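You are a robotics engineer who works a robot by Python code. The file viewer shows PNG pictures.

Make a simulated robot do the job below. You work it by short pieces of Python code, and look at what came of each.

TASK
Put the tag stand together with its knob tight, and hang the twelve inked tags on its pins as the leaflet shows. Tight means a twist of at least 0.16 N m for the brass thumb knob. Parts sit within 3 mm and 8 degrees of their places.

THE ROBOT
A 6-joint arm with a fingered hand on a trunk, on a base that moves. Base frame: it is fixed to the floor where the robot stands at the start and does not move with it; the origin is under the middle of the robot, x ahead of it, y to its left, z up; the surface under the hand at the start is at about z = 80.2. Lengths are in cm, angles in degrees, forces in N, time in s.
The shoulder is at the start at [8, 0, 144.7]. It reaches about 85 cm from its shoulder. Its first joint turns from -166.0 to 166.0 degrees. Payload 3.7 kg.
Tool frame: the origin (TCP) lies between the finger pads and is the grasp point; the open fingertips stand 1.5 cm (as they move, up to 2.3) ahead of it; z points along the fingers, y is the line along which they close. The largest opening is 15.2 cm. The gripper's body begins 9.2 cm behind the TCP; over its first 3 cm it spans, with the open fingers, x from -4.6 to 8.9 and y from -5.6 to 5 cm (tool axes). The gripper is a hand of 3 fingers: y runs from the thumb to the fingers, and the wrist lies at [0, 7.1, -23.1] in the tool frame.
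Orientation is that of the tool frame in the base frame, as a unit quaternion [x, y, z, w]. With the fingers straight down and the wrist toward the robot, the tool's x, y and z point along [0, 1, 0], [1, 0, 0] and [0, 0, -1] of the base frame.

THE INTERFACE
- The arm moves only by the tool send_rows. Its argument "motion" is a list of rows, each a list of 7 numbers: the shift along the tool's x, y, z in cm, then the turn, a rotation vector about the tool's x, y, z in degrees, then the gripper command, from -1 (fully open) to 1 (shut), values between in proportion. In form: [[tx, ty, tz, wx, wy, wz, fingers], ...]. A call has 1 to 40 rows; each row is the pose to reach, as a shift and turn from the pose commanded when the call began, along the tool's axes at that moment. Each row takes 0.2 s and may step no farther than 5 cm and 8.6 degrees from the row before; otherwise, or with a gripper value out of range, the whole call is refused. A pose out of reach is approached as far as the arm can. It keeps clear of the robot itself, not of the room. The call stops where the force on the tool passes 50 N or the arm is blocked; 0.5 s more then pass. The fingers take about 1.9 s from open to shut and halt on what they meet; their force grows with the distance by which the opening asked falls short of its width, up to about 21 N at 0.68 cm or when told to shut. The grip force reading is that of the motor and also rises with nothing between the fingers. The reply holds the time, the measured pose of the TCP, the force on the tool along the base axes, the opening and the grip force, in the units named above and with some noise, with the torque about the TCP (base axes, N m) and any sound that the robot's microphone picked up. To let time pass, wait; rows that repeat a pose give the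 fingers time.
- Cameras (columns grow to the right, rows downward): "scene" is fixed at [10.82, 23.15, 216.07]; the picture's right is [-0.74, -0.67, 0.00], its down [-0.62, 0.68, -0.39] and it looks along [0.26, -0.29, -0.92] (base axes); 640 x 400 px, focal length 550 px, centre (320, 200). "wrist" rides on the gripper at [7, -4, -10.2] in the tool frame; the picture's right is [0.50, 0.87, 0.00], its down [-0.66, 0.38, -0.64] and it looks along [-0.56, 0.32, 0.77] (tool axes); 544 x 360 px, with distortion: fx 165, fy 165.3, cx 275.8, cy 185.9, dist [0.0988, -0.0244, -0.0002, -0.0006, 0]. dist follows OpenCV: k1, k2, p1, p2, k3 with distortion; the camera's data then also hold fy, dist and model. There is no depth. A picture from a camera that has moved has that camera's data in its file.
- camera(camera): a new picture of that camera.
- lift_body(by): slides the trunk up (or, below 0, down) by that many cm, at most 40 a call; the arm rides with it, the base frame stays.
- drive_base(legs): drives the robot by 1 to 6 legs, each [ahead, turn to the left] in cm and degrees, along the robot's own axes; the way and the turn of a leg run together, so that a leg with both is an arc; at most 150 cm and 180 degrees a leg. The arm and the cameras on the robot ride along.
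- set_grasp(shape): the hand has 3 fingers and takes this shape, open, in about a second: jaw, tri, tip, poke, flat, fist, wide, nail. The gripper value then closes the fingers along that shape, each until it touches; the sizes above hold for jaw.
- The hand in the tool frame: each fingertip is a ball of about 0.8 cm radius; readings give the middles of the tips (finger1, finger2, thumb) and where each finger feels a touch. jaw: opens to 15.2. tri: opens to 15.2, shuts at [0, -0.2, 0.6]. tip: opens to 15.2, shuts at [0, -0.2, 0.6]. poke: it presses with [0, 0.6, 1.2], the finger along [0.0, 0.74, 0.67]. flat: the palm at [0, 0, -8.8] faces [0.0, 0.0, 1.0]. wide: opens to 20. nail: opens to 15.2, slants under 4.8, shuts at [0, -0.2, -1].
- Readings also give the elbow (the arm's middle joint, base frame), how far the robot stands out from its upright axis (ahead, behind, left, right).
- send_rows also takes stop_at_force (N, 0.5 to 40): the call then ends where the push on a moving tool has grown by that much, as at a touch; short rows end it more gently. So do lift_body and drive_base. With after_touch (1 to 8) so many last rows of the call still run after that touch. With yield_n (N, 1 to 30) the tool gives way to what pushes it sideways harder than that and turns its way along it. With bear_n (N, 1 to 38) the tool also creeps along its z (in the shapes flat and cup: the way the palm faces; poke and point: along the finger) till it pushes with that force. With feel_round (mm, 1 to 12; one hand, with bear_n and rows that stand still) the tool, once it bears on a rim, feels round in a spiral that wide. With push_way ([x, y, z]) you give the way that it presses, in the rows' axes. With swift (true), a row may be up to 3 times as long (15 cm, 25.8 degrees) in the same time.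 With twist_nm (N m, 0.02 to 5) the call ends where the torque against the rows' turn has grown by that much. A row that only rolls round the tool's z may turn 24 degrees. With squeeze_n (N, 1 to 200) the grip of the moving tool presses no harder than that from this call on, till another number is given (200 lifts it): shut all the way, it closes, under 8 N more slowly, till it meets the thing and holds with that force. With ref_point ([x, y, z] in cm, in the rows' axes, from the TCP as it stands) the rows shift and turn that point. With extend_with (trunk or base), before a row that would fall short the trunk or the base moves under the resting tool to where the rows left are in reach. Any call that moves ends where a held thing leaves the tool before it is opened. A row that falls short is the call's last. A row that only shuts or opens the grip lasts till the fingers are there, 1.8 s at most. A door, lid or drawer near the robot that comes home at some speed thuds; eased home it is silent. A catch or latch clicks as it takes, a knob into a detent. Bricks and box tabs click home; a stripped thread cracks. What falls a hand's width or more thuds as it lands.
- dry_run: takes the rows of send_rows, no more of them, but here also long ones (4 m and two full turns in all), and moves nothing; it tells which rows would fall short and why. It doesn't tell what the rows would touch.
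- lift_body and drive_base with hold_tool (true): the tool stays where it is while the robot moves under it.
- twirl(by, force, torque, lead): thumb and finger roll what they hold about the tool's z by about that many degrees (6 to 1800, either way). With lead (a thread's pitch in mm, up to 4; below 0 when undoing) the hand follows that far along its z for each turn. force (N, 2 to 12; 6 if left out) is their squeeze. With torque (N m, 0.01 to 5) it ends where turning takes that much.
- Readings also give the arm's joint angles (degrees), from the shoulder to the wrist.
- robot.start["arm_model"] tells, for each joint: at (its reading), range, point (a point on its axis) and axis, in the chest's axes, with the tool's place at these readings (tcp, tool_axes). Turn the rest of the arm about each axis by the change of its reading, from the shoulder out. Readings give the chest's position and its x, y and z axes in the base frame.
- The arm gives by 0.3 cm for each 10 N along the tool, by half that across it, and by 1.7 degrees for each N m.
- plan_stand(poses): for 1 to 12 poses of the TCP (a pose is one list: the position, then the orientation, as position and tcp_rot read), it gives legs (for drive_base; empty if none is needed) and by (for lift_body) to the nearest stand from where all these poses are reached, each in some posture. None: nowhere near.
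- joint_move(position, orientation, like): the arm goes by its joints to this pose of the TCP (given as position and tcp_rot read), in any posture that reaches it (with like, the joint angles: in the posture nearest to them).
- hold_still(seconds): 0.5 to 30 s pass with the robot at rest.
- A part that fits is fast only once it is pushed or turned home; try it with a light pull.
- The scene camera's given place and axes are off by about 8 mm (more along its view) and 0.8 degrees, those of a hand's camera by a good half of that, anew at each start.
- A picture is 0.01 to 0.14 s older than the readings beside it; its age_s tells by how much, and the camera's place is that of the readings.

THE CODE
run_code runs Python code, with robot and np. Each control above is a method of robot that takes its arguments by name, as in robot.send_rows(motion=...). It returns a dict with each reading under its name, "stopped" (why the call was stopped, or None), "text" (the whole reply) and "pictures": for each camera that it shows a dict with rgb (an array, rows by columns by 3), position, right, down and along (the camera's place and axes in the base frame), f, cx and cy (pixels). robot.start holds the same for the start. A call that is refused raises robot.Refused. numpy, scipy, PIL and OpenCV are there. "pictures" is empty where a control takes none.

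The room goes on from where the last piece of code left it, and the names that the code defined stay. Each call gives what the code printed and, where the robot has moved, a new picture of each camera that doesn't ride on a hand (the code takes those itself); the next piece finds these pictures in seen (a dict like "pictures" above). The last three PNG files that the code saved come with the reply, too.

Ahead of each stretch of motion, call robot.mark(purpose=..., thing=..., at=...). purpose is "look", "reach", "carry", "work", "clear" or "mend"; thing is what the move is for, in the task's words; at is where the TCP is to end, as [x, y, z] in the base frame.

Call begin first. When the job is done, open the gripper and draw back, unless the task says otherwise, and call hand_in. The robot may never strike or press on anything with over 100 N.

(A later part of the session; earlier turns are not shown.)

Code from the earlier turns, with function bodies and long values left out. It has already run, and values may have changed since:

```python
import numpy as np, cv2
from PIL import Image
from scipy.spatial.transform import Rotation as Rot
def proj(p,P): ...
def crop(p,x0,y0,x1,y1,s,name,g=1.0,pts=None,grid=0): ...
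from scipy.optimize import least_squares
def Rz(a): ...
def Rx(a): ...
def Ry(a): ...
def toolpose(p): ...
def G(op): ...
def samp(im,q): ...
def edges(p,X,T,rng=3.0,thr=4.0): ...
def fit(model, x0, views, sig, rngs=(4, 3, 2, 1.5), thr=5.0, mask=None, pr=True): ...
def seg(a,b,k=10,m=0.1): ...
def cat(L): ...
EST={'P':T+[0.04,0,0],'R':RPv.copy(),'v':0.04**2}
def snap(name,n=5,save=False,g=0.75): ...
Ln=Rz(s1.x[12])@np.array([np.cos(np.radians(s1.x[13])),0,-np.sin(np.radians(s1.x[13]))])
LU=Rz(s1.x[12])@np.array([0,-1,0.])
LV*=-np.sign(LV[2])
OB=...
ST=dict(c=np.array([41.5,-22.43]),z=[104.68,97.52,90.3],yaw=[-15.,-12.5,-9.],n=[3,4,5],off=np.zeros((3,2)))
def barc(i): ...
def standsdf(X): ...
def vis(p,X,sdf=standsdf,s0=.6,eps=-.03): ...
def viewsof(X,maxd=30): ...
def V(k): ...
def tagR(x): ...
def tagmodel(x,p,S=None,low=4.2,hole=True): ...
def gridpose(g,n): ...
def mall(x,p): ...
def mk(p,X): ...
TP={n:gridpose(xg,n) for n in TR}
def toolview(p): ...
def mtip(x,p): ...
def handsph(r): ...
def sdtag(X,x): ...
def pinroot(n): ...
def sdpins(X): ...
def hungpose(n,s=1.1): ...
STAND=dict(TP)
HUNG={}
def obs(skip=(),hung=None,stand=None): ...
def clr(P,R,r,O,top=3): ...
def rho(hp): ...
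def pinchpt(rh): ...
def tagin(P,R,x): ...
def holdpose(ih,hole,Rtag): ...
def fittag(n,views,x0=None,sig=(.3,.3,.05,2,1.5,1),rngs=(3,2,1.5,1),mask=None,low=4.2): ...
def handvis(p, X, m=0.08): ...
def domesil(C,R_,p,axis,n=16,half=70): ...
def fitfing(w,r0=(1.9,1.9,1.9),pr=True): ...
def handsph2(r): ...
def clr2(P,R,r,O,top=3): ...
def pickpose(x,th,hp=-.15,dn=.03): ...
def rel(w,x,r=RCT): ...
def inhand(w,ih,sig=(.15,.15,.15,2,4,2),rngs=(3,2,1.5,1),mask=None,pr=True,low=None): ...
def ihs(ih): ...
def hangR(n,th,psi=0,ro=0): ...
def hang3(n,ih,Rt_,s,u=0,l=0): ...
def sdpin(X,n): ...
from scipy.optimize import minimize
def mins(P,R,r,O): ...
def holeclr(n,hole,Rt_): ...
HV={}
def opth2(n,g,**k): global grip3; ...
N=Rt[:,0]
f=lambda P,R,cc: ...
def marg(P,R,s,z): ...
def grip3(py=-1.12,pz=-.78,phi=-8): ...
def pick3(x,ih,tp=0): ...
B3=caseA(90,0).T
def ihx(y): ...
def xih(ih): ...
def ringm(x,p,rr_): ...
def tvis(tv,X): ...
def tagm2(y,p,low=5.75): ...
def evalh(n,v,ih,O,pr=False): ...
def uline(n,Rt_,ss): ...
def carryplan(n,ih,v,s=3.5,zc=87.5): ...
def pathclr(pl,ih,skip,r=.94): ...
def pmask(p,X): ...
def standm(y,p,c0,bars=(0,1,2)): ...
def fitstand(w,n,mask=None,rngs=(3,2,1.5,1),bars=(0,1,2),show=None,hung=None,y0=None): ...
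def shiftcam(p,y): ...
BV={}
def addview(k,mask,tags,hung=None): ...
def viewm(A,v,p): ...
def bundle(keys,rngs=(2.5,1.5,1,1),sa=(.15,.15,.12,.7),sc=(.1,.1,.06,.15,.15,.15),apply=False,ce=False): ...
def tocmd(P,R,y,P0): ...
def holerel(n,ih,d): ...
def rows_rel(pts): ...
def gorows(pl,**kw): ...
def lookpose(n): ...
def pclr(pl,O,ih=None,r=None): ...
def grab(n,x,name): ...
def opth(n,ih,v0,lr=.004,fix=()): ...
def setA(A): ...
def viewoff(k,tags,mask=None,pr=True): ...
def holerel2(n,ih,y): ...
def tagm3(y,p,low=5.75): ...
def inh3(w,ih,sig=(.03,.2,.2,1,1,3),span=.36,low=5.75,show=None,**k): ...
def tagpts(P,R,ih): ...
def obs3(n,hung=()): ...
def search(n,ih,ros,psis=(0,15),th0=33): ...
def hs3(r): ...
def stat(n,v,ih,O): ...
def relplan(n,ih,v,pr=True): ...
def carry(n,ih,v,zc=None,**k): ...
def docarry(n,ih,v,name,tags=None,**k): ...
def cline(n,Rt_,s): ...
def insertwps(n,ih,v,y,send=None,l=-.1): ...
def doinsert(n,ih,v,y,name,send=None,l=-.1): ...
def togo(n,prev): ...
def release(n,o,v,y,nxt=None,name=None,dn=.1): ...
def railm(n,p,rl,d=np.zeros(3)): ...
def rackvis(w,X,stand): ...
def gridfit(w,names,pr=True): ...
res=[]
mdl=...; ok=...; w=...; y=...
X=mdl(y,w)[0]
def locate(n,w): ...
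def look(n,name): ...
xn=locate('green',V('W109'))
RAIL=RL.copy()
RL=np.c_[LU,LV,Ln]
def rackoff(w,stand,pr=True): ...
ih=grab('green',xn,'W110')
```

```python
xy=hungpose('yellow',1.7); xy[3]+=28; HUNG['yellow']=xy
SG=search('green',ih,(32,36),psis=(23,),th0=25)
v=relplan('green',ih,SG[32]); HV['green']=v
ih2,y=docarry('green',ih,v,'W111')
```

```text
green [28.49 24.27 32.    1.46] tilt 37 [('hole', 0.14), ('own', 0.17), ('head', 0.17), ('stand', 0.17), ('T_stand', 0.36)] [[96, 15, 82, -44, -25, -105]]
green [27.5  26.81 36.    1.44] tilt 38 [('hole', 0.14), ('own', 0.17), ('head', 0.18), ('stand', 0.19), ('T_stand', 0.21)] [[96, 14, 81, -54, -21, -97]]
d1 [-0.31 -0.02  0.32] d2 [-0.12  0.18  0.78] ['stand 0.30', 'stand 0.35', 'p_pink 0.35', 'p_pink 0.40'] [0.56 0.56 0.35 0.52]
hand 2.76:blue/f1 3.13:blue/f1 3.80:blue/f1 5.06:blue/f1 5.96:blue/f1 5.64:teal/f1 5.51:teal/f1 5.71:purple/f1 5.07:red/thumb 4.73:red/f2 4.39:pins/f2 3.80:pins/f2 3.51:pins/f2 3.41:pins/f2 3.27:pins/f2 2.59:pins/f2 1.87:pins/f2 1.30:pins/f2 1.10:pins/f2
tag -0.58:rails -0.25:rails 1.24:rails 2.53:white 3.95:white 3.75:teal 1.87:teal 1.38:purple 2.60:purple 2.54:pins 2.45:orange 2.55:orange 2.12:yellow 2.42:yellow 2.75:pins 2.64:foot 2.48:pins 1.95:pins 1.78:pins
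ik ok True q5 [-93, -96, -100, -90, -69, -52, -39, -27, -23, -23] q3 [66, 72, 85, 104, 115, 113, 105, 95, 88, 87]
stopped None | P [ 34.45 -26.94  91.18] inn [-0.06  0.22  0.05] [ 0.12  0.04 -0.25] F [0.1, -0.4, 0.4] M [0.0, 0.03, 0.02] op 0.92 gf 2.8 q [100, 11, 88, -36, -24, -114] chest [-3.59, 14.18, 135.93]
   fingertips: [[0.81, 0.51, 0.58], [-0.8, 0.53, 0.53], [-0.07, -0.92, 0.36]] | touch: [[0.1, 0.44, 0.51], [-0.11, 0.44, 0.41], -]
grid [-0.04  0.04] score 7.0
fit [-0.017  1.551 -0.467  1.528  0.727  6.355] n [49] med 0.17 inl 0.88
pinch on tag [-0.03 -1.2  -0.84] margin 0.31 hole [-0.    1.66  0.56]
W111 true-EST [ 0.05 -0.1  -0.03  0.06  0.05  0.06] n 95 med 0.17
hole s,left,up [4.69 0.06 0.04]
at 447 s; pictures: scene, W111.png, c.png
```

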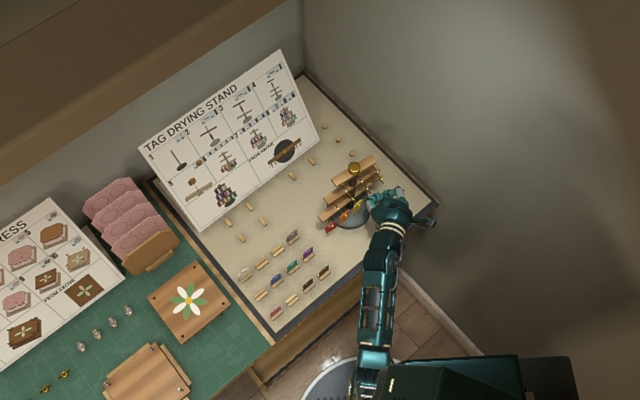

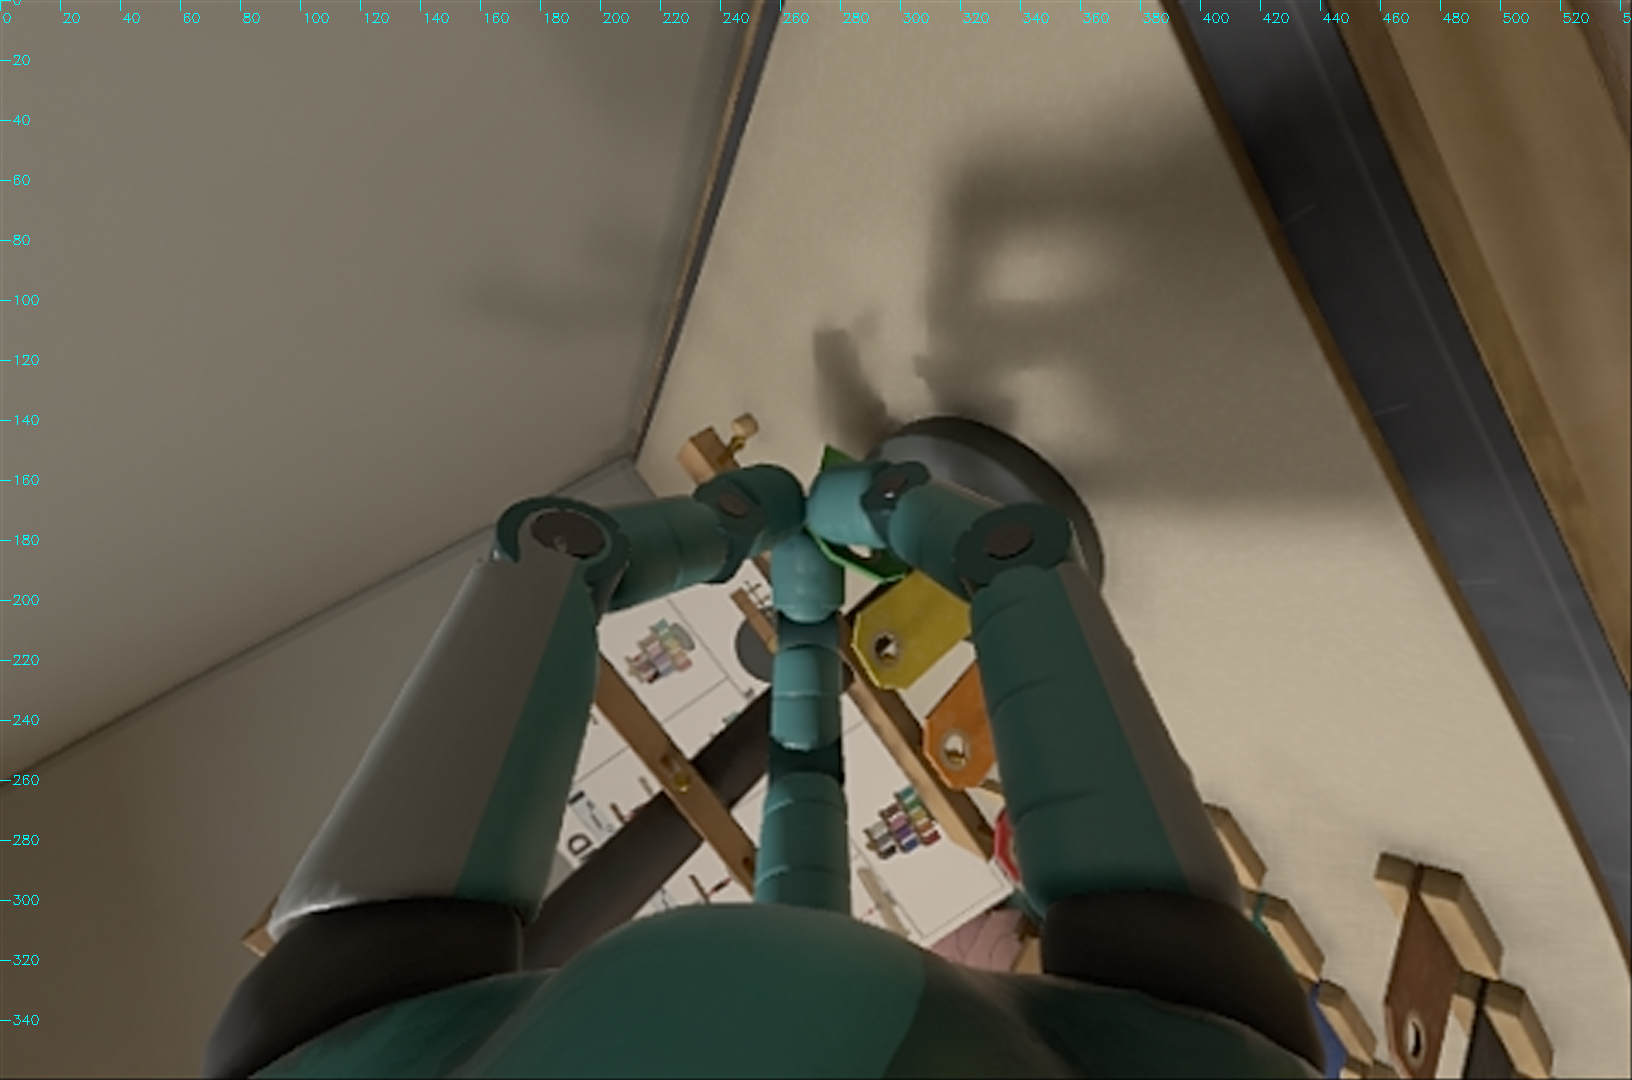

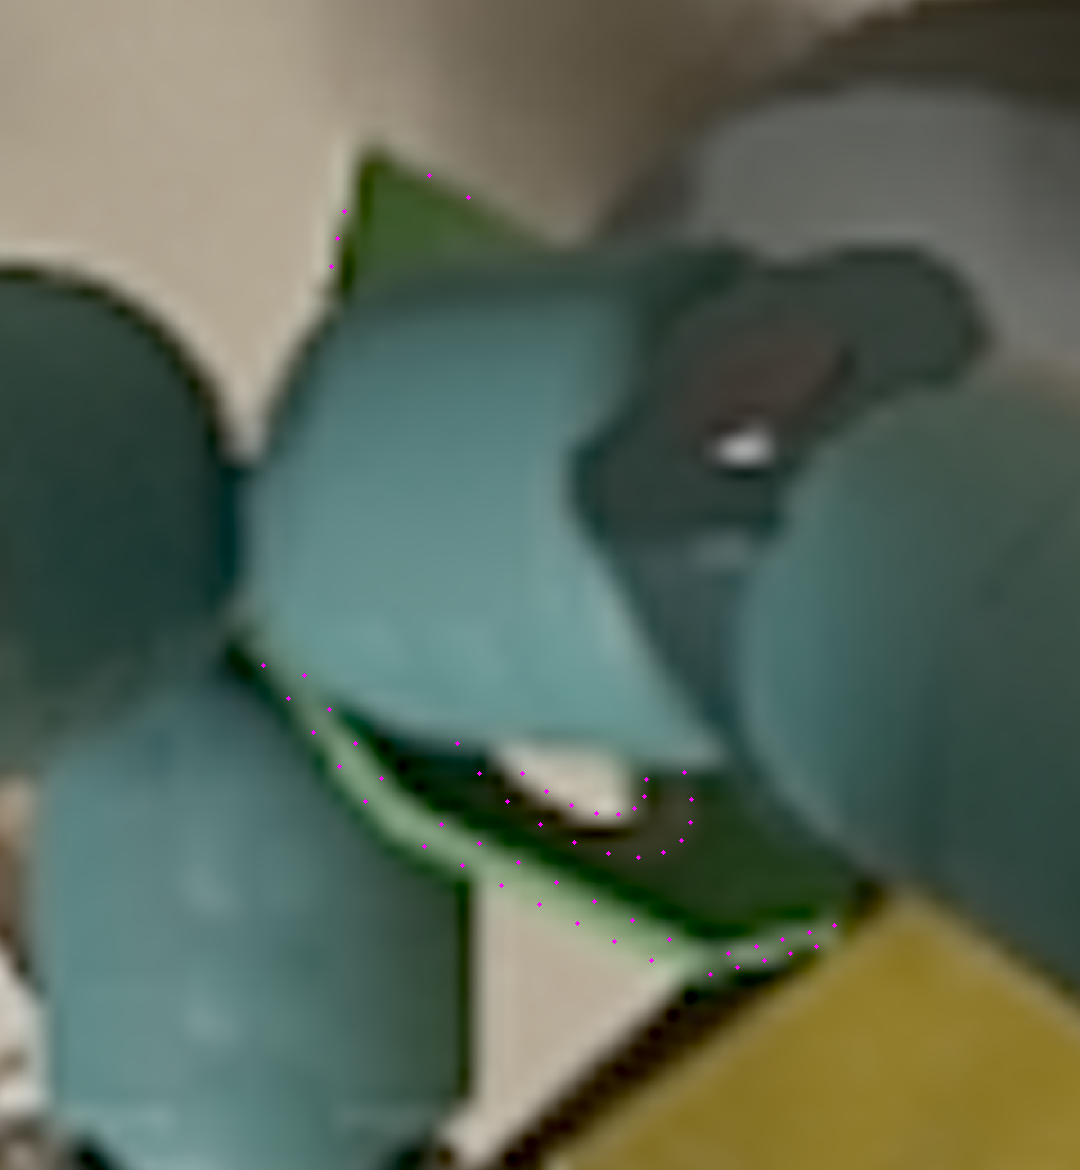

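```python
def footm(p,F):
    c=np.array([F[0],F[1],0.]); v=p['position']-c; az=np.arctan2(v[1],v[0]); D=np.hypot(v[0],v[1]); al=np.arccos(min(F[2]/D,.99)); o=[]
    for z,a in((F[3],az+np.linspace(al+.1,2*np.pi-al-.1,40)),(F[4],az+np.linspace(-al+.1,al-.1,24))):
        o.append((c+np.c_[F[2]*np.cos(a),F[2]*np.sin(a),np.full(len(a),z)],np.c_[-np.sin(a),np.cos(a),0*a]))
    c=np.array([F[5],F[6],0.]); v=p['position']-c; az=np.arctan2(v[1],v[0]); al=np.arccos(F[7]/np.hypot(v[0],v[1]))
    for s in(1,-1):
        q=c+F[7]*np.array([np.cos(az+s*al),np.sin(az+s*al),0])
        for z0,z1 in((83.3,89.1),(90.5,96.3),(97.7,103.5)): o.append(seg(q+[0,0,z0],q+[0,0,z1],8,.05))
    return cat(o)
FP=np.array([41.37,-22.5,5.97,83.05,81.08,41.36,-22.5,1.05]); vs=[];oks=[]
for k in('W97','W98','W102','W103','W107','W108'):
    p=shiftcam(BV[k]['p'],BV[k]['y']); X=footm(p,FP)[0]; hh=BV[k]['hung']
    sdf=lambda Y:np.minimum.reduce([standsdf(Y)+.06]+[sdtag(Y,t)-.7 for t in hh.values()]+[sdpins(Y)-.1]); p['okf']=pmask(BV[k]['p'],X)&vis(p,X,sdf); vs.append(p)
FP=fit(lambda F,p:footm(p,F),FP,vs,[.1,.1,.05,.1,.1,.1,.1,.05],rngs=(2,1.5,1),thr=3,mask=lambda p,X:p['okf'])
def viewoff(k,tags,mask=None,pr=True):
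    addview(k,mask or pmask,tags); v=BV[k]; A0=np.array([[*barc(i),ST['yaw'][i]] for i in range(3)]); p0=v['p']
    oc={**v['hung'],**v['tags']}; sdf=lambda X:np.minimum.reduce([standsdf(X)]+[sdtag(X,t)-(.5 if m in v['hung'] else 0) for m,t in oc.items()])
    X,T=viewm(A0,v,p0); v['ok']=v['mask'](p0,X)&vis(p0,X,sdf); y=np.zeros(6); sig=np.array([.15,.15,.1,.15,.15,.15])
    X2,T2=cat([footm(p0,FP)]+[railm(n,p0,RAIL) for n in TP]); ok2=v['mask'](p0,X2)&vis(p0,X2,lambda Y:np.minimum(sdf(Y)+.06,sdpins(Y)-.1))
    X,T,ok0=np.vstack([X,X2]),np.vstack([T,T2]),np.r_[v['ok'],ok2]
    for rg in(3,2,1.5,1,1):
        p=shiftcam(p0,y); e,n_,ok=edges(p,X,T,rg,3); ok&=ok0
        def f(y): r=((proj(shiftcam(p0,y),X)-e)*n_).sum(1)[ok]/.3; return np.r_[np.sign(r)*np.sqrt(np.log1p(r*r))*.6,y/sig]
        s=least_squares(f,y,x_scale=sig); y=s.x
    v['y']=y; r_=((proj(shiftcam(p0,y),X)-e)*n_).sum(1)[ok]
    if pr: print(k,'true-EST',np.round(y,2),'n',ok.sum(),'med',np.round(np.median(np.abs(r_)),2),'sd',np.round(np.sqrt(np.diag(np.linalg.inv(s.jac.T@s.jac)))[:3],2))
    return y
ih=ihx([-.016,1.563,-.49,.8,.5,6.2])
y=viewoff('W111',list(STAND)); o=holerel2('green',ih,y)
```

```text
fit [ 41.312 -22.591   5.955  82.697  81.073  41.312 -22.526   1.029] n [73, 77, 61, 75, 32, 45] med 0.2 inl 0.81
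W111 true-EST [-0.01 -0.1  -0.03  0.02  0.05  0.04] n 129 med 0.23 sd [0.03 0.02 0.01]
hole s,left,up [4.76 0.07 0.05]
at 447 s; pictures: none, as the robot has not moved
```

```python
o,y=doinsert('green',ih,HV['green'],y,'W112',1.46,l=-.11)
```

```text
[[3.2, -0.05, -0.09], [2.21, -0.05, -0.09], [1.69, 0.02, 0.05], [1.46, 0.02, 0.05]] 0.15 0.1
stopped None | P [ 37.61 -27.66  91.09] inn [-0.13 -0.11 -0.18] [ 0.05 -0.16 -0.03] F [-0.1, 0.0, -0.6] M [0.01, 0.0, 0.0] op 0.92 gf 3.3 q [97, 15, 81, -47, -24, -102] chest [-3.61, 14.21, 135.93]
   fingertips: [[0.81, 0.51, 0.58], [-0.8, 0.53, 0.53], [-0.07, -0.92, 0.36]] | touch: [[0.08, 0.53, 0.34], [-0.11, 0.32, 0.46], -]
grid [0.08 0.12] score 5.95
fit [-0.005  1.767 -0.399  1.516  0.871  4.216] n [49] med 0.23 inl 0.67
pinch on tag [-0.03 -1.38 -0.8 ] margin 0.16 hole [0.01 1.84 0.63]
W112 true-EST [-0.02 -0.12 -0.07 -0.07 -0.03 -0.12] n 128 med 0.23 sd [0.02 0.01 0.01]
hole s,left,up [ 1.49 -0.09 -0.25]
hole s,left,up [ 1.52 -0.19 -0.08]
at 450 s; pictures: scene, W112.png, c.png
```

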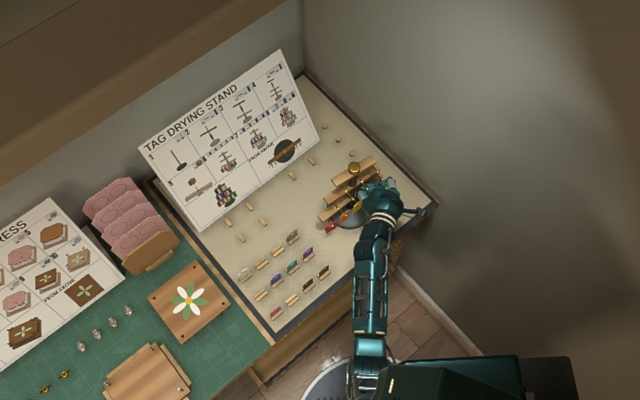

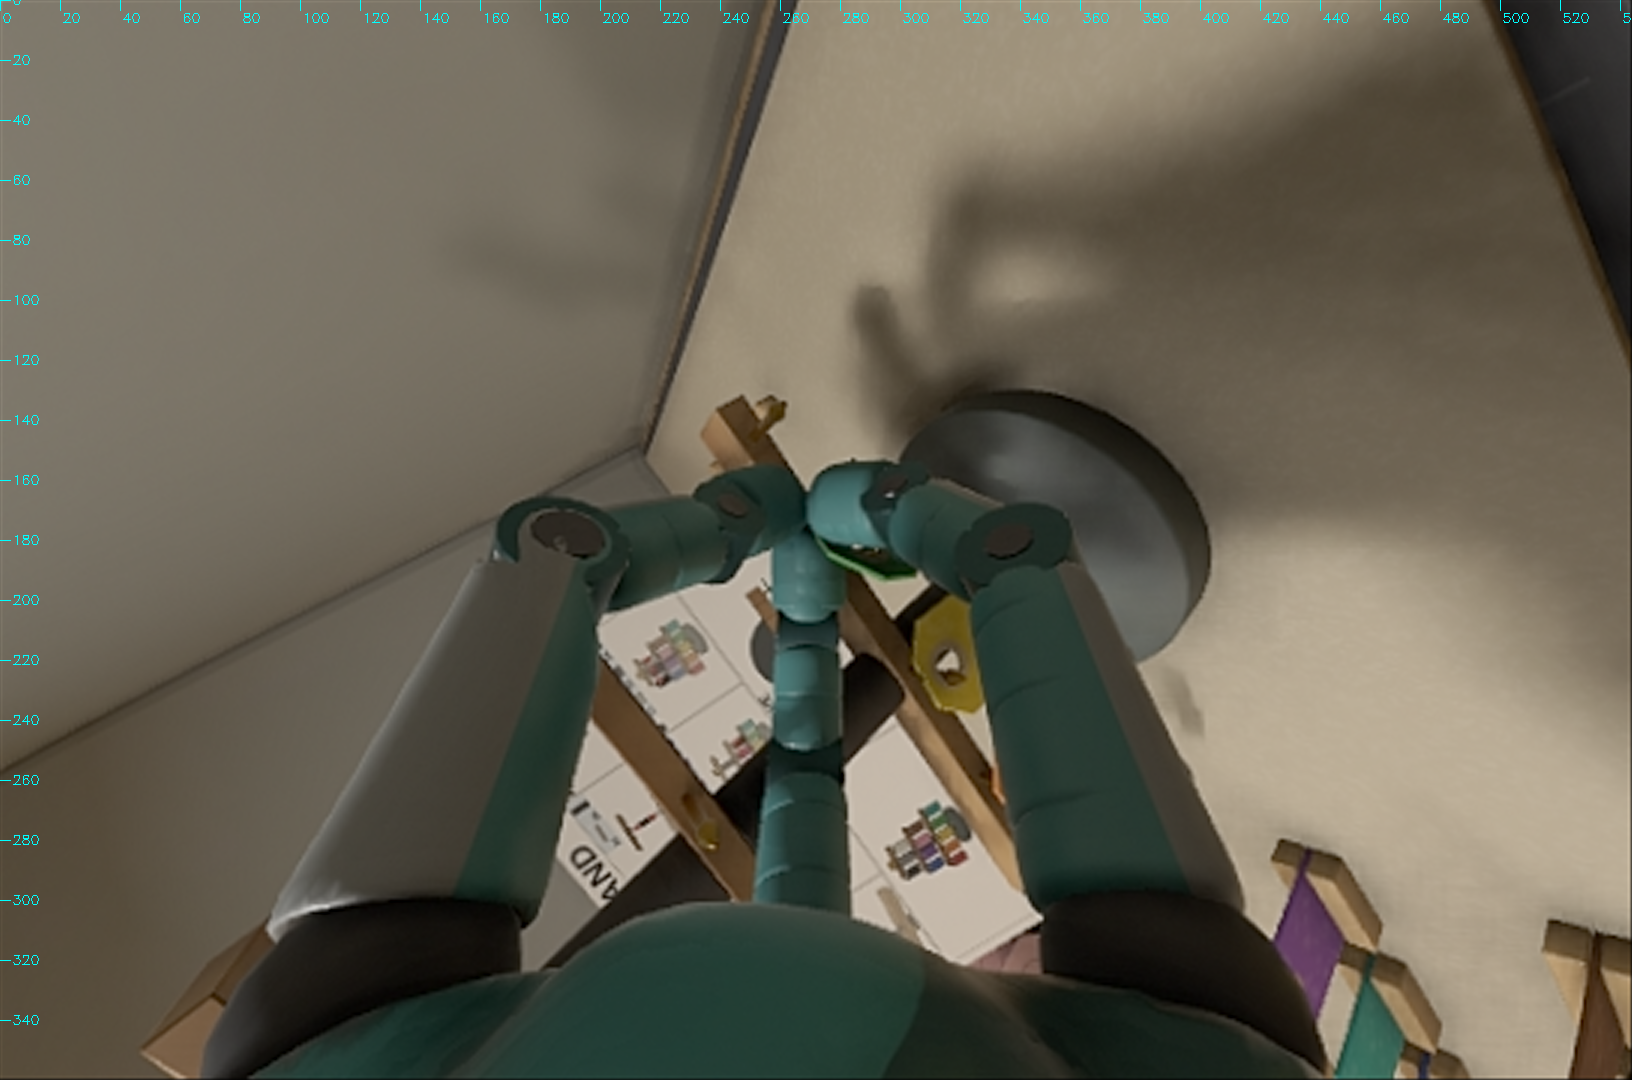

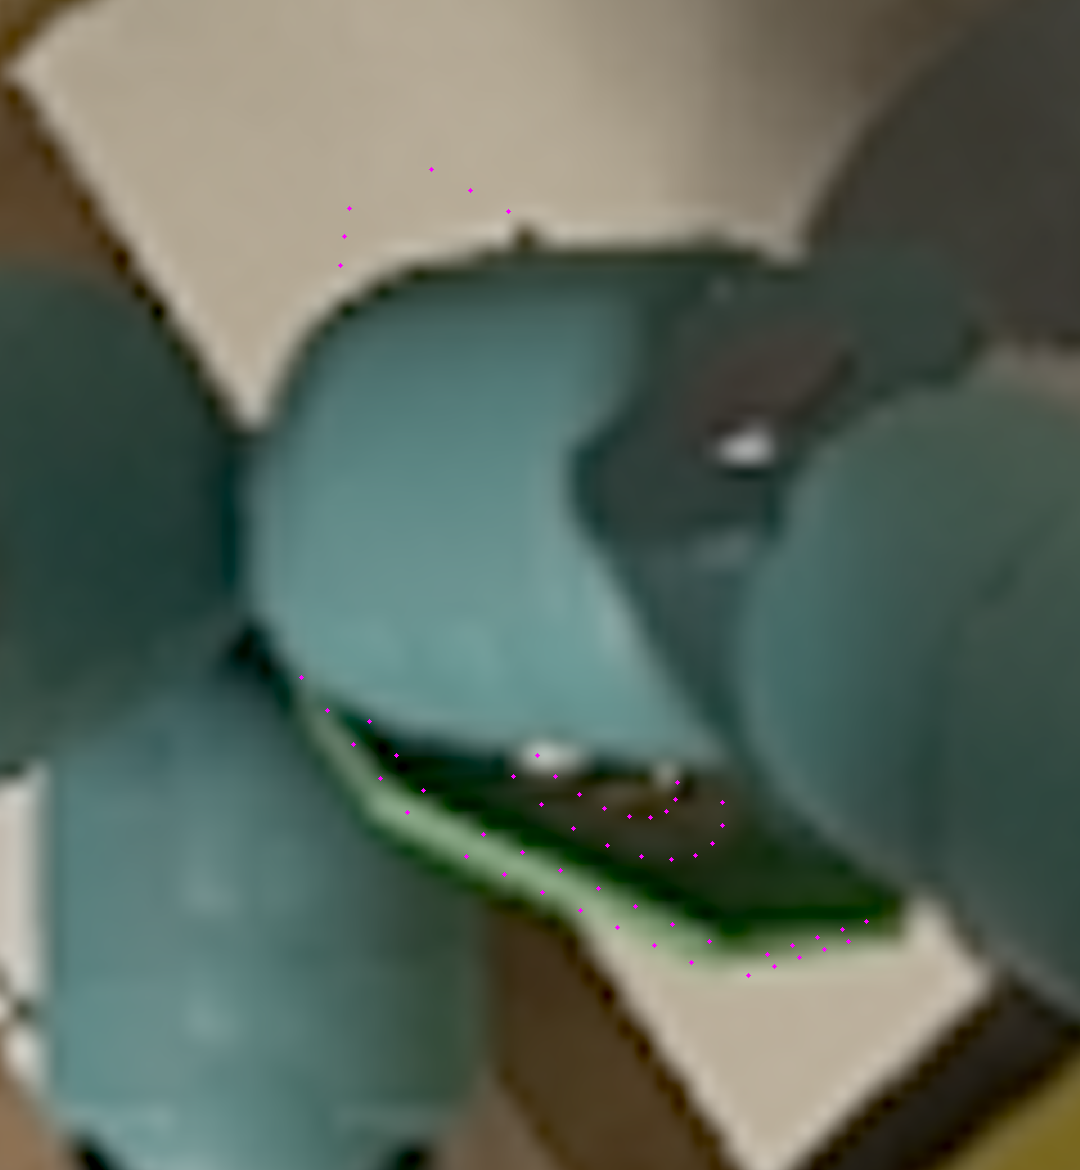

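```python
w=snap('W112b',10); tv=toolview(w); im=tv['rgb'].astype(np.float32)
def score(y):
    X,T=tagm3(y,tv); q=proj(tv,X); t=proj(tv,X+T*.01)-q; t/=np.linalg.norm(t,axis=1)[:,None]; n=np.c_[-t[:,1],t[:,0]]
    g=np.linalg.norm(samp(im,(q+n*.5)[:,None])-samp(im,(q-n*.5)[:,None]),axis=2)[:,0]; ok=tvis(tv,X); return np.sqrt(g[ok]).sum()/(ok.sum()+6)
def about(dy,dz,ya,pi,ro):
    Rn=B3@Rz(ya)@Ry(pi)@Rx(ro); pp=ih[1].T@(np.array([0,.47,.5])-ih[0])+[0,dy,dz]; pp[0]=0; return xih((np.array([-.01,.47,.5])-Rn@pp,Rn))
cands=[]
for ya in(-8,0,8,16):
  for pi in(-12,-6,0,6):
    for ro in(6,12,18,24):
        s=minimize(lambda z:-score(about(z[0],z[1],ya,pi,ro)),[0,0],method='Nelder-Mead',options=dict(initial_simplex=[[0,0],[.1,0],[0,.1]],maxfev=30)); cands.append((round(-s.fun,2),ya,pi,ro,*np.round(s.x,2)))
cands.sort(reverse=True); print(np.array(cands[:6]))
b=cands[0]; yb=fit(lambda y,p:tagm3(y,p),about(b[4],b[5],*b[1:4]),[tv],(.05,.1,.1,4,4,4),rngs=(.75,.5,.5),thr=3,mask=tvis); ihb=ihx(yb)
pp=ihb[1].T@(np.array([0,.45,.5])-ihb[0]); print(np.round(pp,2)); ob=holerel2('green',ihb,y)
a,Rb=pinroot('green'); Pt=EST['P']+y[:3]; pin=(a+np.outer(np.linspace(0,2.5,11),-Rb[:,0])-Pt)@EST['R']
print('tilt',np.degrees(np.arccos((EST['R']@ihb[1])[:,0]@Rb[:,0])))
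X=tagm3(yb,tv)[0]; o_=crop(tv,255,140,315,205,18,None,g=.45,pts=X[tvis(tv,X)])
for q in proj(tv,pin): cv2.circle(o_,(int((q[0]-255)*18),int((q[1]-140)*18)),4,(255,255,0),-1)
Image.fromarray(o_).save('c.png')
```

```text
[[ 6.6  16.    0.   24.   -0.05  0.1 ]
 [ 6.6   8.    0.   12.   -0.04 -0.  ]
 [ 6.56  8.    0.   18.    0.02  0.12]
 [ 6.35 16.    0.   18.   -0.11 -0.03]
 [ 6.25 16.    6.   24.   -0.01  0.23]
 [ 6.19  8.   -6.   18.    0.07 -0.03]]
fit [ 0.211  1.317 -0.697 15.321 -0.008 22.155] n [42] med 0.23 inl 0.74
[-0.03 -1.28 -0.77]
hole s,left,up [ 1.94 -0.17 -0.06]
tilt 40.83092401122136
at 450 s; pictures: c.png
```

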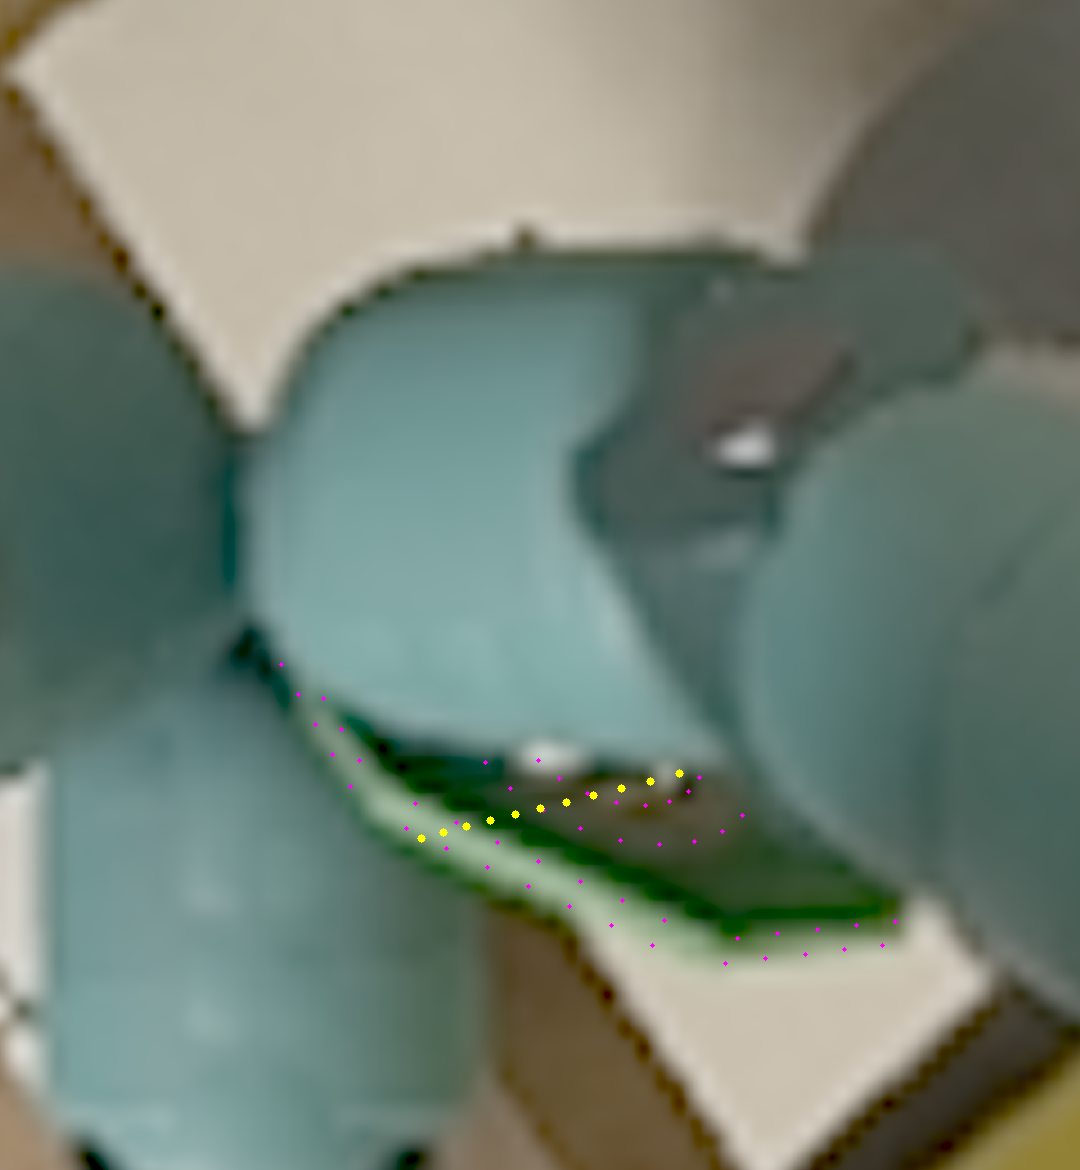

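```python
qc=np.array([255+525/18,140+226/18])
def fitc(y0):
    y=np.array(y0)
    for rg in(.75,.5,.5):
        X,T=tagm3(y,tv); e,n_,ok=edges(tv,X,T,rg,3); ok&=tvis(tv,X); ok[:12]=False; ok[41:51]=False
        def f(z):
            r=((proj(tv,tagm3(z,tv)[0])-e)*n_).sum(1)[ok]/.3; c_,R_=ihx(z); pp=R_.T@(np.array([-.01,.47,.5])-c_)
            return np.r_[np.sign(r)*np.sqrt(np.log1p(r*r)),(proj(tv,(c_+R_@[0,-1.6,-5.75])[None])[0]-qc)/.5,pp[0]/.03]
        s=least_squares(f,y,x_scale=[.05,.1,.1,3,3,3]); y=s.x
    return y,s.cost
for b in cands[:5]+[(0,0,0,18,0,0),(0,0,0,24,0,0)]:
    yb,cst=fitc(about(b[4],b[5],*b[1:4])); ihb=ihx(yb); print(np.round(yb,2),round(cst,1),round(score(yb),2),np.round(ihb[1].T@(np.array([0,.45,.5])-ihb[0]),2),end=' '); holerel2('green',ihb,y)
```

```text
[ 0.15  1.36 -0.62  9.68 -0.58 18.18] 22.2 6.57 [-0.02 -1.22 -0.77] hole s,left,up [ 1.78 -0.18 -0.06]
[ 0.15  1.39 -0.63  8.84 -0.53 17.98] 22.6 6.38 [-0.01 -1.25 -0.79] hole s,left,up [ 1.79 -0.15 -0.06]
[ 0.13  1.38 -0.61  8.24 -0.4  18.19] 20.3 6.42 [-0.01 -1.24 -0.77] hole s,left,up [ 1.76 -0.16 -0.06]
[ 0.19  1.38 -0.67 11.51 -0.78 17.83] 19.9 6.59 [-0.02 -1.26 -0.82] hole s,left,up [ 1.85 -0.17 -0.06]
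[ 0.18  1.38 -0.67 11.37 -0.81 17.85] 22.2 6.6 [-0.02 -1.26 -0.82] hole s,left,up [ 1.85 -0.17 -0.06]
[-0.    1.5  -0.7   2.49  1.53 16.77] 24.4 4.46 [-0.02 -1.35 -0.85] hole s,left,up [ 1.71 -0.    0.  ]
[-0.07  1.44 -0.62 -1.21  1.98 17.41] 22.4 4.22 [-0.01 -1.28 -0.78] hole s,left,up [ 1.6  -0.04  0.02]
at 450 s; pictures: none, as the robot has not moved
```

```python
robot.mark(purpose='mend',thing='green tag',at=[float(t) for t in EST['P']+Rb@[.05,.25,.2]])
P0=EST['P'].copy(); R0=EST['R'].copy()
r=gorows([(P0+Rb@[0,.13,.1],R0,G(.4)),(P0+Rb@[.03,.25,.2],R0,G(.4)),(P0+Rb@[.06,.25,.2],R0,G(.4)),(P0+Rb@[.06,.25,.2],R0,G(.4))],stop_at_force=2.5)
w=snap('W113',8); y=viewoff('W113',list(STAND)); tv=toolview(w); im=tv['rgb'].astype(np.float32)
def wide(ih):
    cands=[]
    for ya in(-6,0,6,12):
        for ro in(0,6,12,18,24):
            s=minimize(lambda z:-score(about(z[0],z[1],ya,0,ro)),[0,0],method='Nelder-Mead',options=dict(initial_simplex=[[0,0],[.1,0],[0,.1]],maxfev=30)); cands.append((round(-s.fun,2),ya,0,ro,*np.round(s.x,2)))
    cands.sort(reverse=True); print(np.array(cands[:4])); b=cands[0]
    return fit(lambda y,p:tagm3(y,p),about(b[4],b[5],*b[1:4]),[tv],(.05,.1,.1,4,2,4),rngs=(.75,.5,.5),thr=3,mask=tvis)
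yb=wide(ih); ihb=ihx(yb); print(np.round(ihb[1].T@(np.array([0,.45,.5])-ihb[0]),2)); ob=holerel2('green',ihb,y); o=holerel2('green',ih,y)
X=tagm3(yb,tv)[0]; crop(tv,255,140,315,205,18,'c.png',g=.45,pts=X[tvis(tv,X)])
```

```text
stopped None | P [ 37.68 -27.37  91.27] inn [-0.08  0.13 -0.05] [-0.06 -0.02 -0.04] F [-1.2, -1.5, -0.6] M [0.03, -0.01, 0.01] op 0.92 gf 2.7 q [96, 14, 82, -46, -24, -103] chest [-3.6, 14.2, 135.93]
   fingertips: [[0.81, 0.51, 0.58], [-0.8, 0.53, 0.53], [-0.07, -0.92, 0.36]] | touch: [[0.08, 0.42, 0.52], [-0.08, 0.45, 0.37], -]
W113 true-EST [ 0.05 -0.12  0.03 -0.1   0.05 -0.13] n 133 med 0.21 sd [0.02 0.01 0.01]
[[ 7.7   6.    0.    6.   -0.03  0.02]
 [ 7.22  6.    0.   12.    0.03  0.13]
 [ 7.15 12.    0.   18.    0.    0.13]
 [ 6.99  0.    0.    6.    0.01  0.17]]
fit [ 0.106  1.624 -0.471  6.7    0.477  4.976] n [51] med 0.15 inl 0.78
[-0.02 -1.26 -0.87]
hole s,left,up [1.53 0.09 0.1 ]
hole s,left,up [1.44 0.11 0.2 ]
at 451 s; pictures: scene, c.png
```

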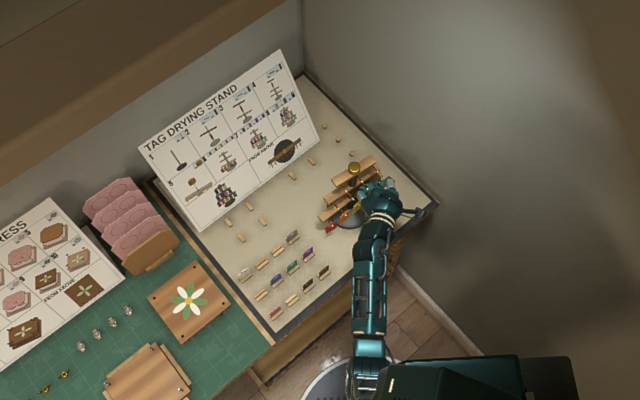

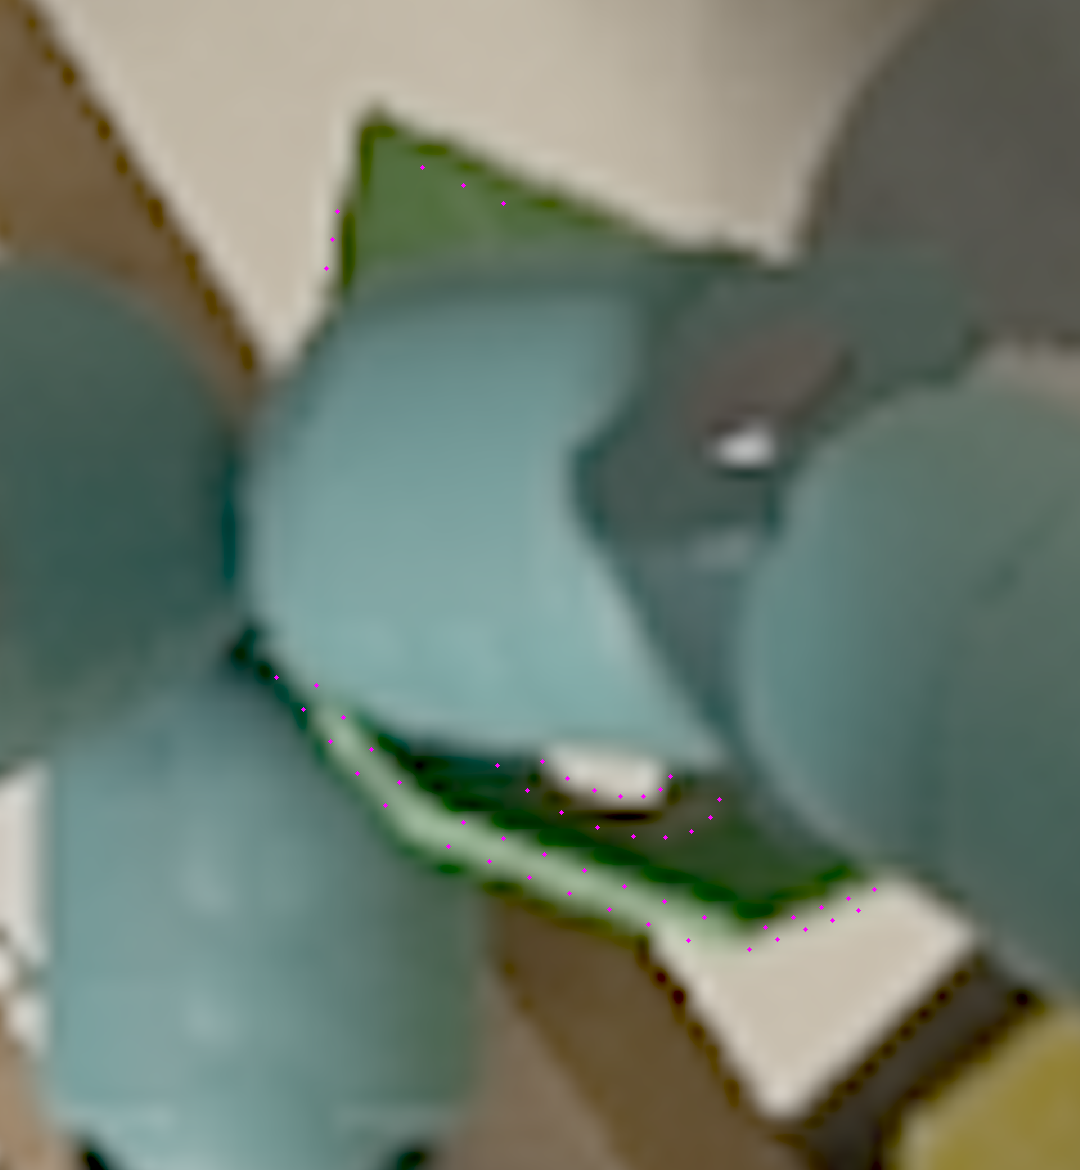

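```python
def fitc2(y0,qc):
    y=np.array(y0)
    for it,rg in enumerate((.75,.75,.5,.5)):
        X,T=tagm3(y,tv); e,n_,ok=edges(tv,X,T,rg,3); ok&=tvis(tv,X)
        if it==0: ok[:12]=False; ok[41:51]=False
        def f(z):
            r=((proj(tv,tagm3(z,tv)[0])-e)*n_).sum(1)[ok]/.3; c_,R_=ihx(z); pp=R_.T@(np.array([-.01,.47,.5])-c_)
            return np.r_[np.sign(r)*np.sqrt(np.log1p(r*r)),(proj(tv,(c_+R_@[0,-1.6,-5.75])[None])[0]-qc)/.5,pp[0]/.03]
        s=least_squares(f,y,x_scale=[.05,.1,.1,3,3,3]); y=s.x
    return y,s.cost
def rims(n,ihb,y):
    Rr=Rot.from_rotvec(np.radians(y[3:])).as_matrix(); Rg=Rr@EST['R']@ihb[1]; h_=EST['P']+y[:3]+Rr@EST['R']@(ihb[0]+ihb[1]@[0,0,-1.03]); cl,ss=holeclr(n,h_,Rg); Rb=pinroot(n)[1]
    t=np.radians(np.arange(0,360,15)); X=np.vstack([h_+np.c_[np.full(len(t),e),.44*np.cos(t),.44*np.sin(t)]@Rg.T for e in(-.075,.075)]); d=sdpin(X,n); Y=(X-pinroot(n)[0])@Rb; j=d.argmin()
    print('tilt %.0f clear %.2f at s,l,u'%(np.degrees(np.arccos(Rg[:,0]@Rb[:,0])),cl),np.round(Y[j]*[-1,1,1],2),'rim s %.2f..%.2f'%(ss.min(),ss.max()),'nearest rim l,u',np.round(Y[ss.argmax(),1:],2),'normal',np.round(Rb.T@Rg[:,0],2))
for y0 in(yb,about(0,0,10,3,4),about(0,.1,5,3,2)):
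    yc,cst=fitc2(y0,np.array([255+370/18,140+108/18])); ihb=ihx(yc); print(np.round(yc,2),round(cst,1),round(score(yc),2),np.round(ihb[1].T@(np.array([0,.45,.5])-ihb[0]),2),end=' '); holerel2('green',ihb,y); rims('green',ihb,y)
Pt=EST['P']+y[:3]; pin=(a+np.outer(np.linspace(0,2.5,11),-Rb[:,0])-Pt)@EST['R']
X=tagm3(yc,tv)[0]; o_=crop(tv,255,140,315,205,18,None,g=.45,pts=X[tvis(tv,X)])
for q in proj(tv,pin): cv2.circle(o_,(int((q[0]-255)*18),int((q[1]-140)*18)),4,(255,255,0),-1)
Image.fromarray(o_).save('c.png')
```

```text
[ 0.08  1.65 -0.44  6.66  3.08  4.4 ] 17.1 8.45 [-0.01 -1.27 -0.85] hole s,left,up [1.53 0.08 0.07]
tilt 35 clear 0.05 at s,l,u [ 1.21 -0.14 -0.16] rim s 1.21..1.84 nearest rim l,u [0.3 0.3] normal [0.82 0.42 0.39]
[ 0.08  1.65 -0.44  6.9   3.07  4.41] 16.4 8.43 [-0.01 -1.27 -0.85] hole s,left,up [1.53 0.08 0.07]
tilt 35 clear 0.05 at s,l,u [ 1.21 -0.14 -0.16] rim s 1.21..1.84 nearest rim l,u [0.3 0.3] normal [0.82 0.43 0.39]
[ 0.08  1.65 -0.44  6.85  3.08  4.41] 16.6 8.44 [-0.01 -1.27 -0.85] hole s,left,up [1.53 0.08 0.07]
tilt 35 clear 0.05 at s,l,u [ 1.21 -0.14 -0.16] rim s 1.21..1.84 nearest rim l,u [0.3 0.3] normal [0.82 0.43 0.39]
at 451 s; pictures: c.png
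```

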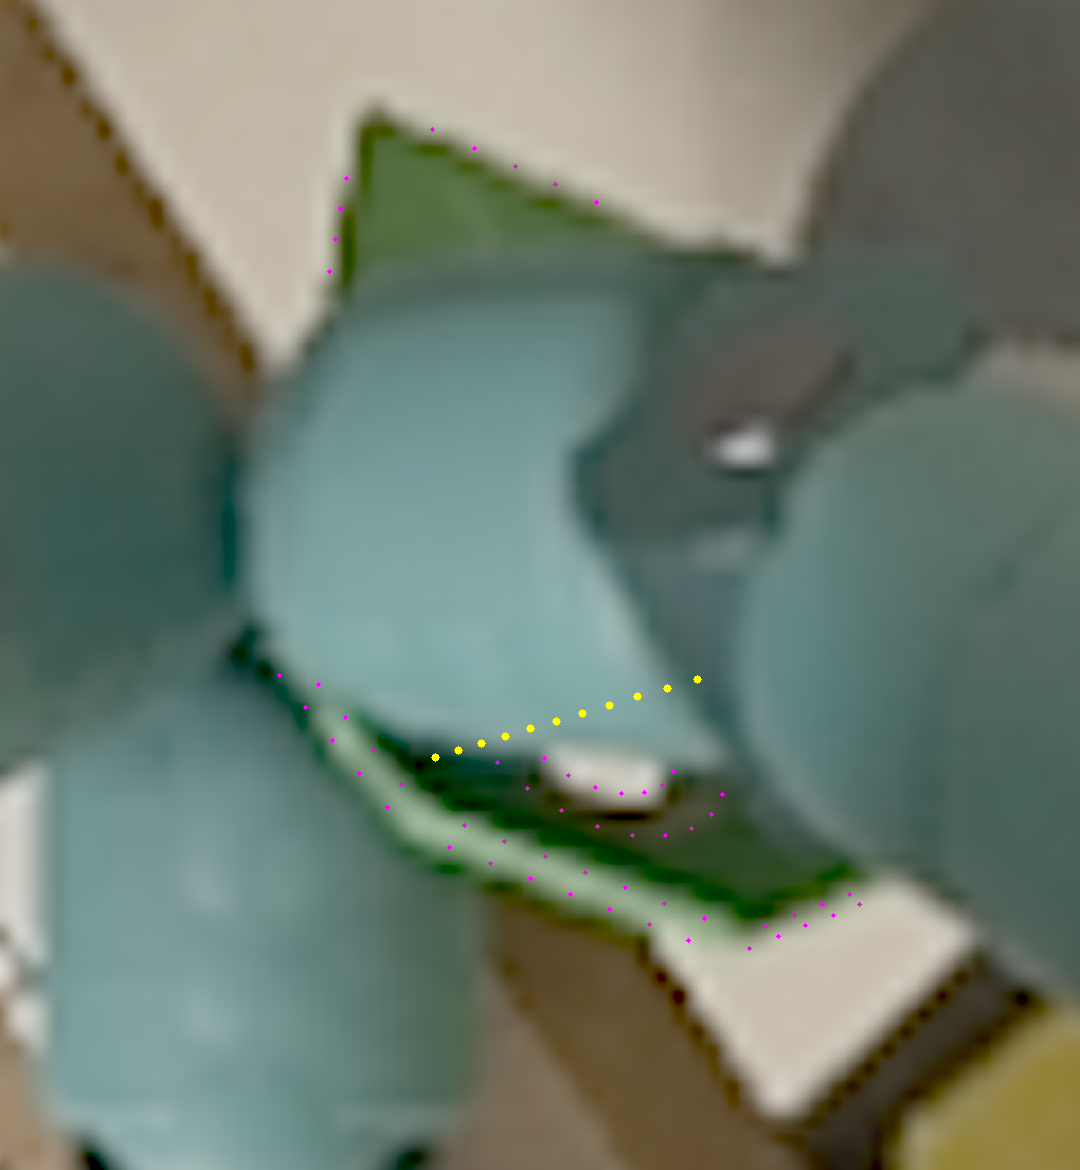

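```python
xn=release('green',o,HV['green'],y,'teal','W114',dn=.05)
```

```text
release ['own 0.13', 'stand 0.21', 'stand 0.34', 'stand 0.38', 'stand 0.41']
hand 0.38:green/f1 0.61:pins/f2 0.78:pins/f2 1.06:pins/f2 1.06:pins/f2 0.91:pins/f2 2.17:orange/f2 2.39:red/f2 3.52:red/thumb 3.84:brown/f1 3.35:purple/f2 2.57:teal/f2 1.70:teal/f1 1.07:teal/f1 0.87:teal/f1
ik ok True q5 [-25, -26, -38, -57, -76, -93, -97, -96] q3 [85, 89, 98, 106, 109, 99, 89, 87]
stopped None | P [ 35.48 -26.86  92.39] inn [ 0.17 -0.   -0.1 ] [-0.18 -0.14  0.05] F [-0.6, 0.5, 0.6] M [0.02, -0.02, -0.01] op 1.1 gf 0.0 q [98, 11, 89, -38, -26, -112] chest [-3.63, 14.22, 135.93]
   fingertips: [[1.26, 0.59, 0.6], [-1.18, 0.66, 0.57], [-0.01, -1.39, 0.61]]
stopped None | P [40.92 -1.17 88.67] inn [-0.13  0.06 -0.03] [-0.3   0.16  0.14] F [0.0, -0.1, 0.9] M [0.0, -0.03, 0.0] op 1.49 gf 0.0 q [60, 21, 88, -48, -96, -108] chest [-3.6, 14.21, 135.93]
   fingertips: [[1.38, 0.84, 0.54], [-1.35, 0.81, 0.55], [-0.04, -1.49, 0.54]]
rack true-EST [-0.11 -0.09  0.11 -0.13  0.02  0.14] n 246 med 0.18
by rack [41.3  -0.04 86.74]
fit [41.305 -0.026 86.738 -7.802  0.009 -0.121] n [21] med 0.08 inl 0.95
at 456 s; pictures: scene, W114.png, s.png
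```

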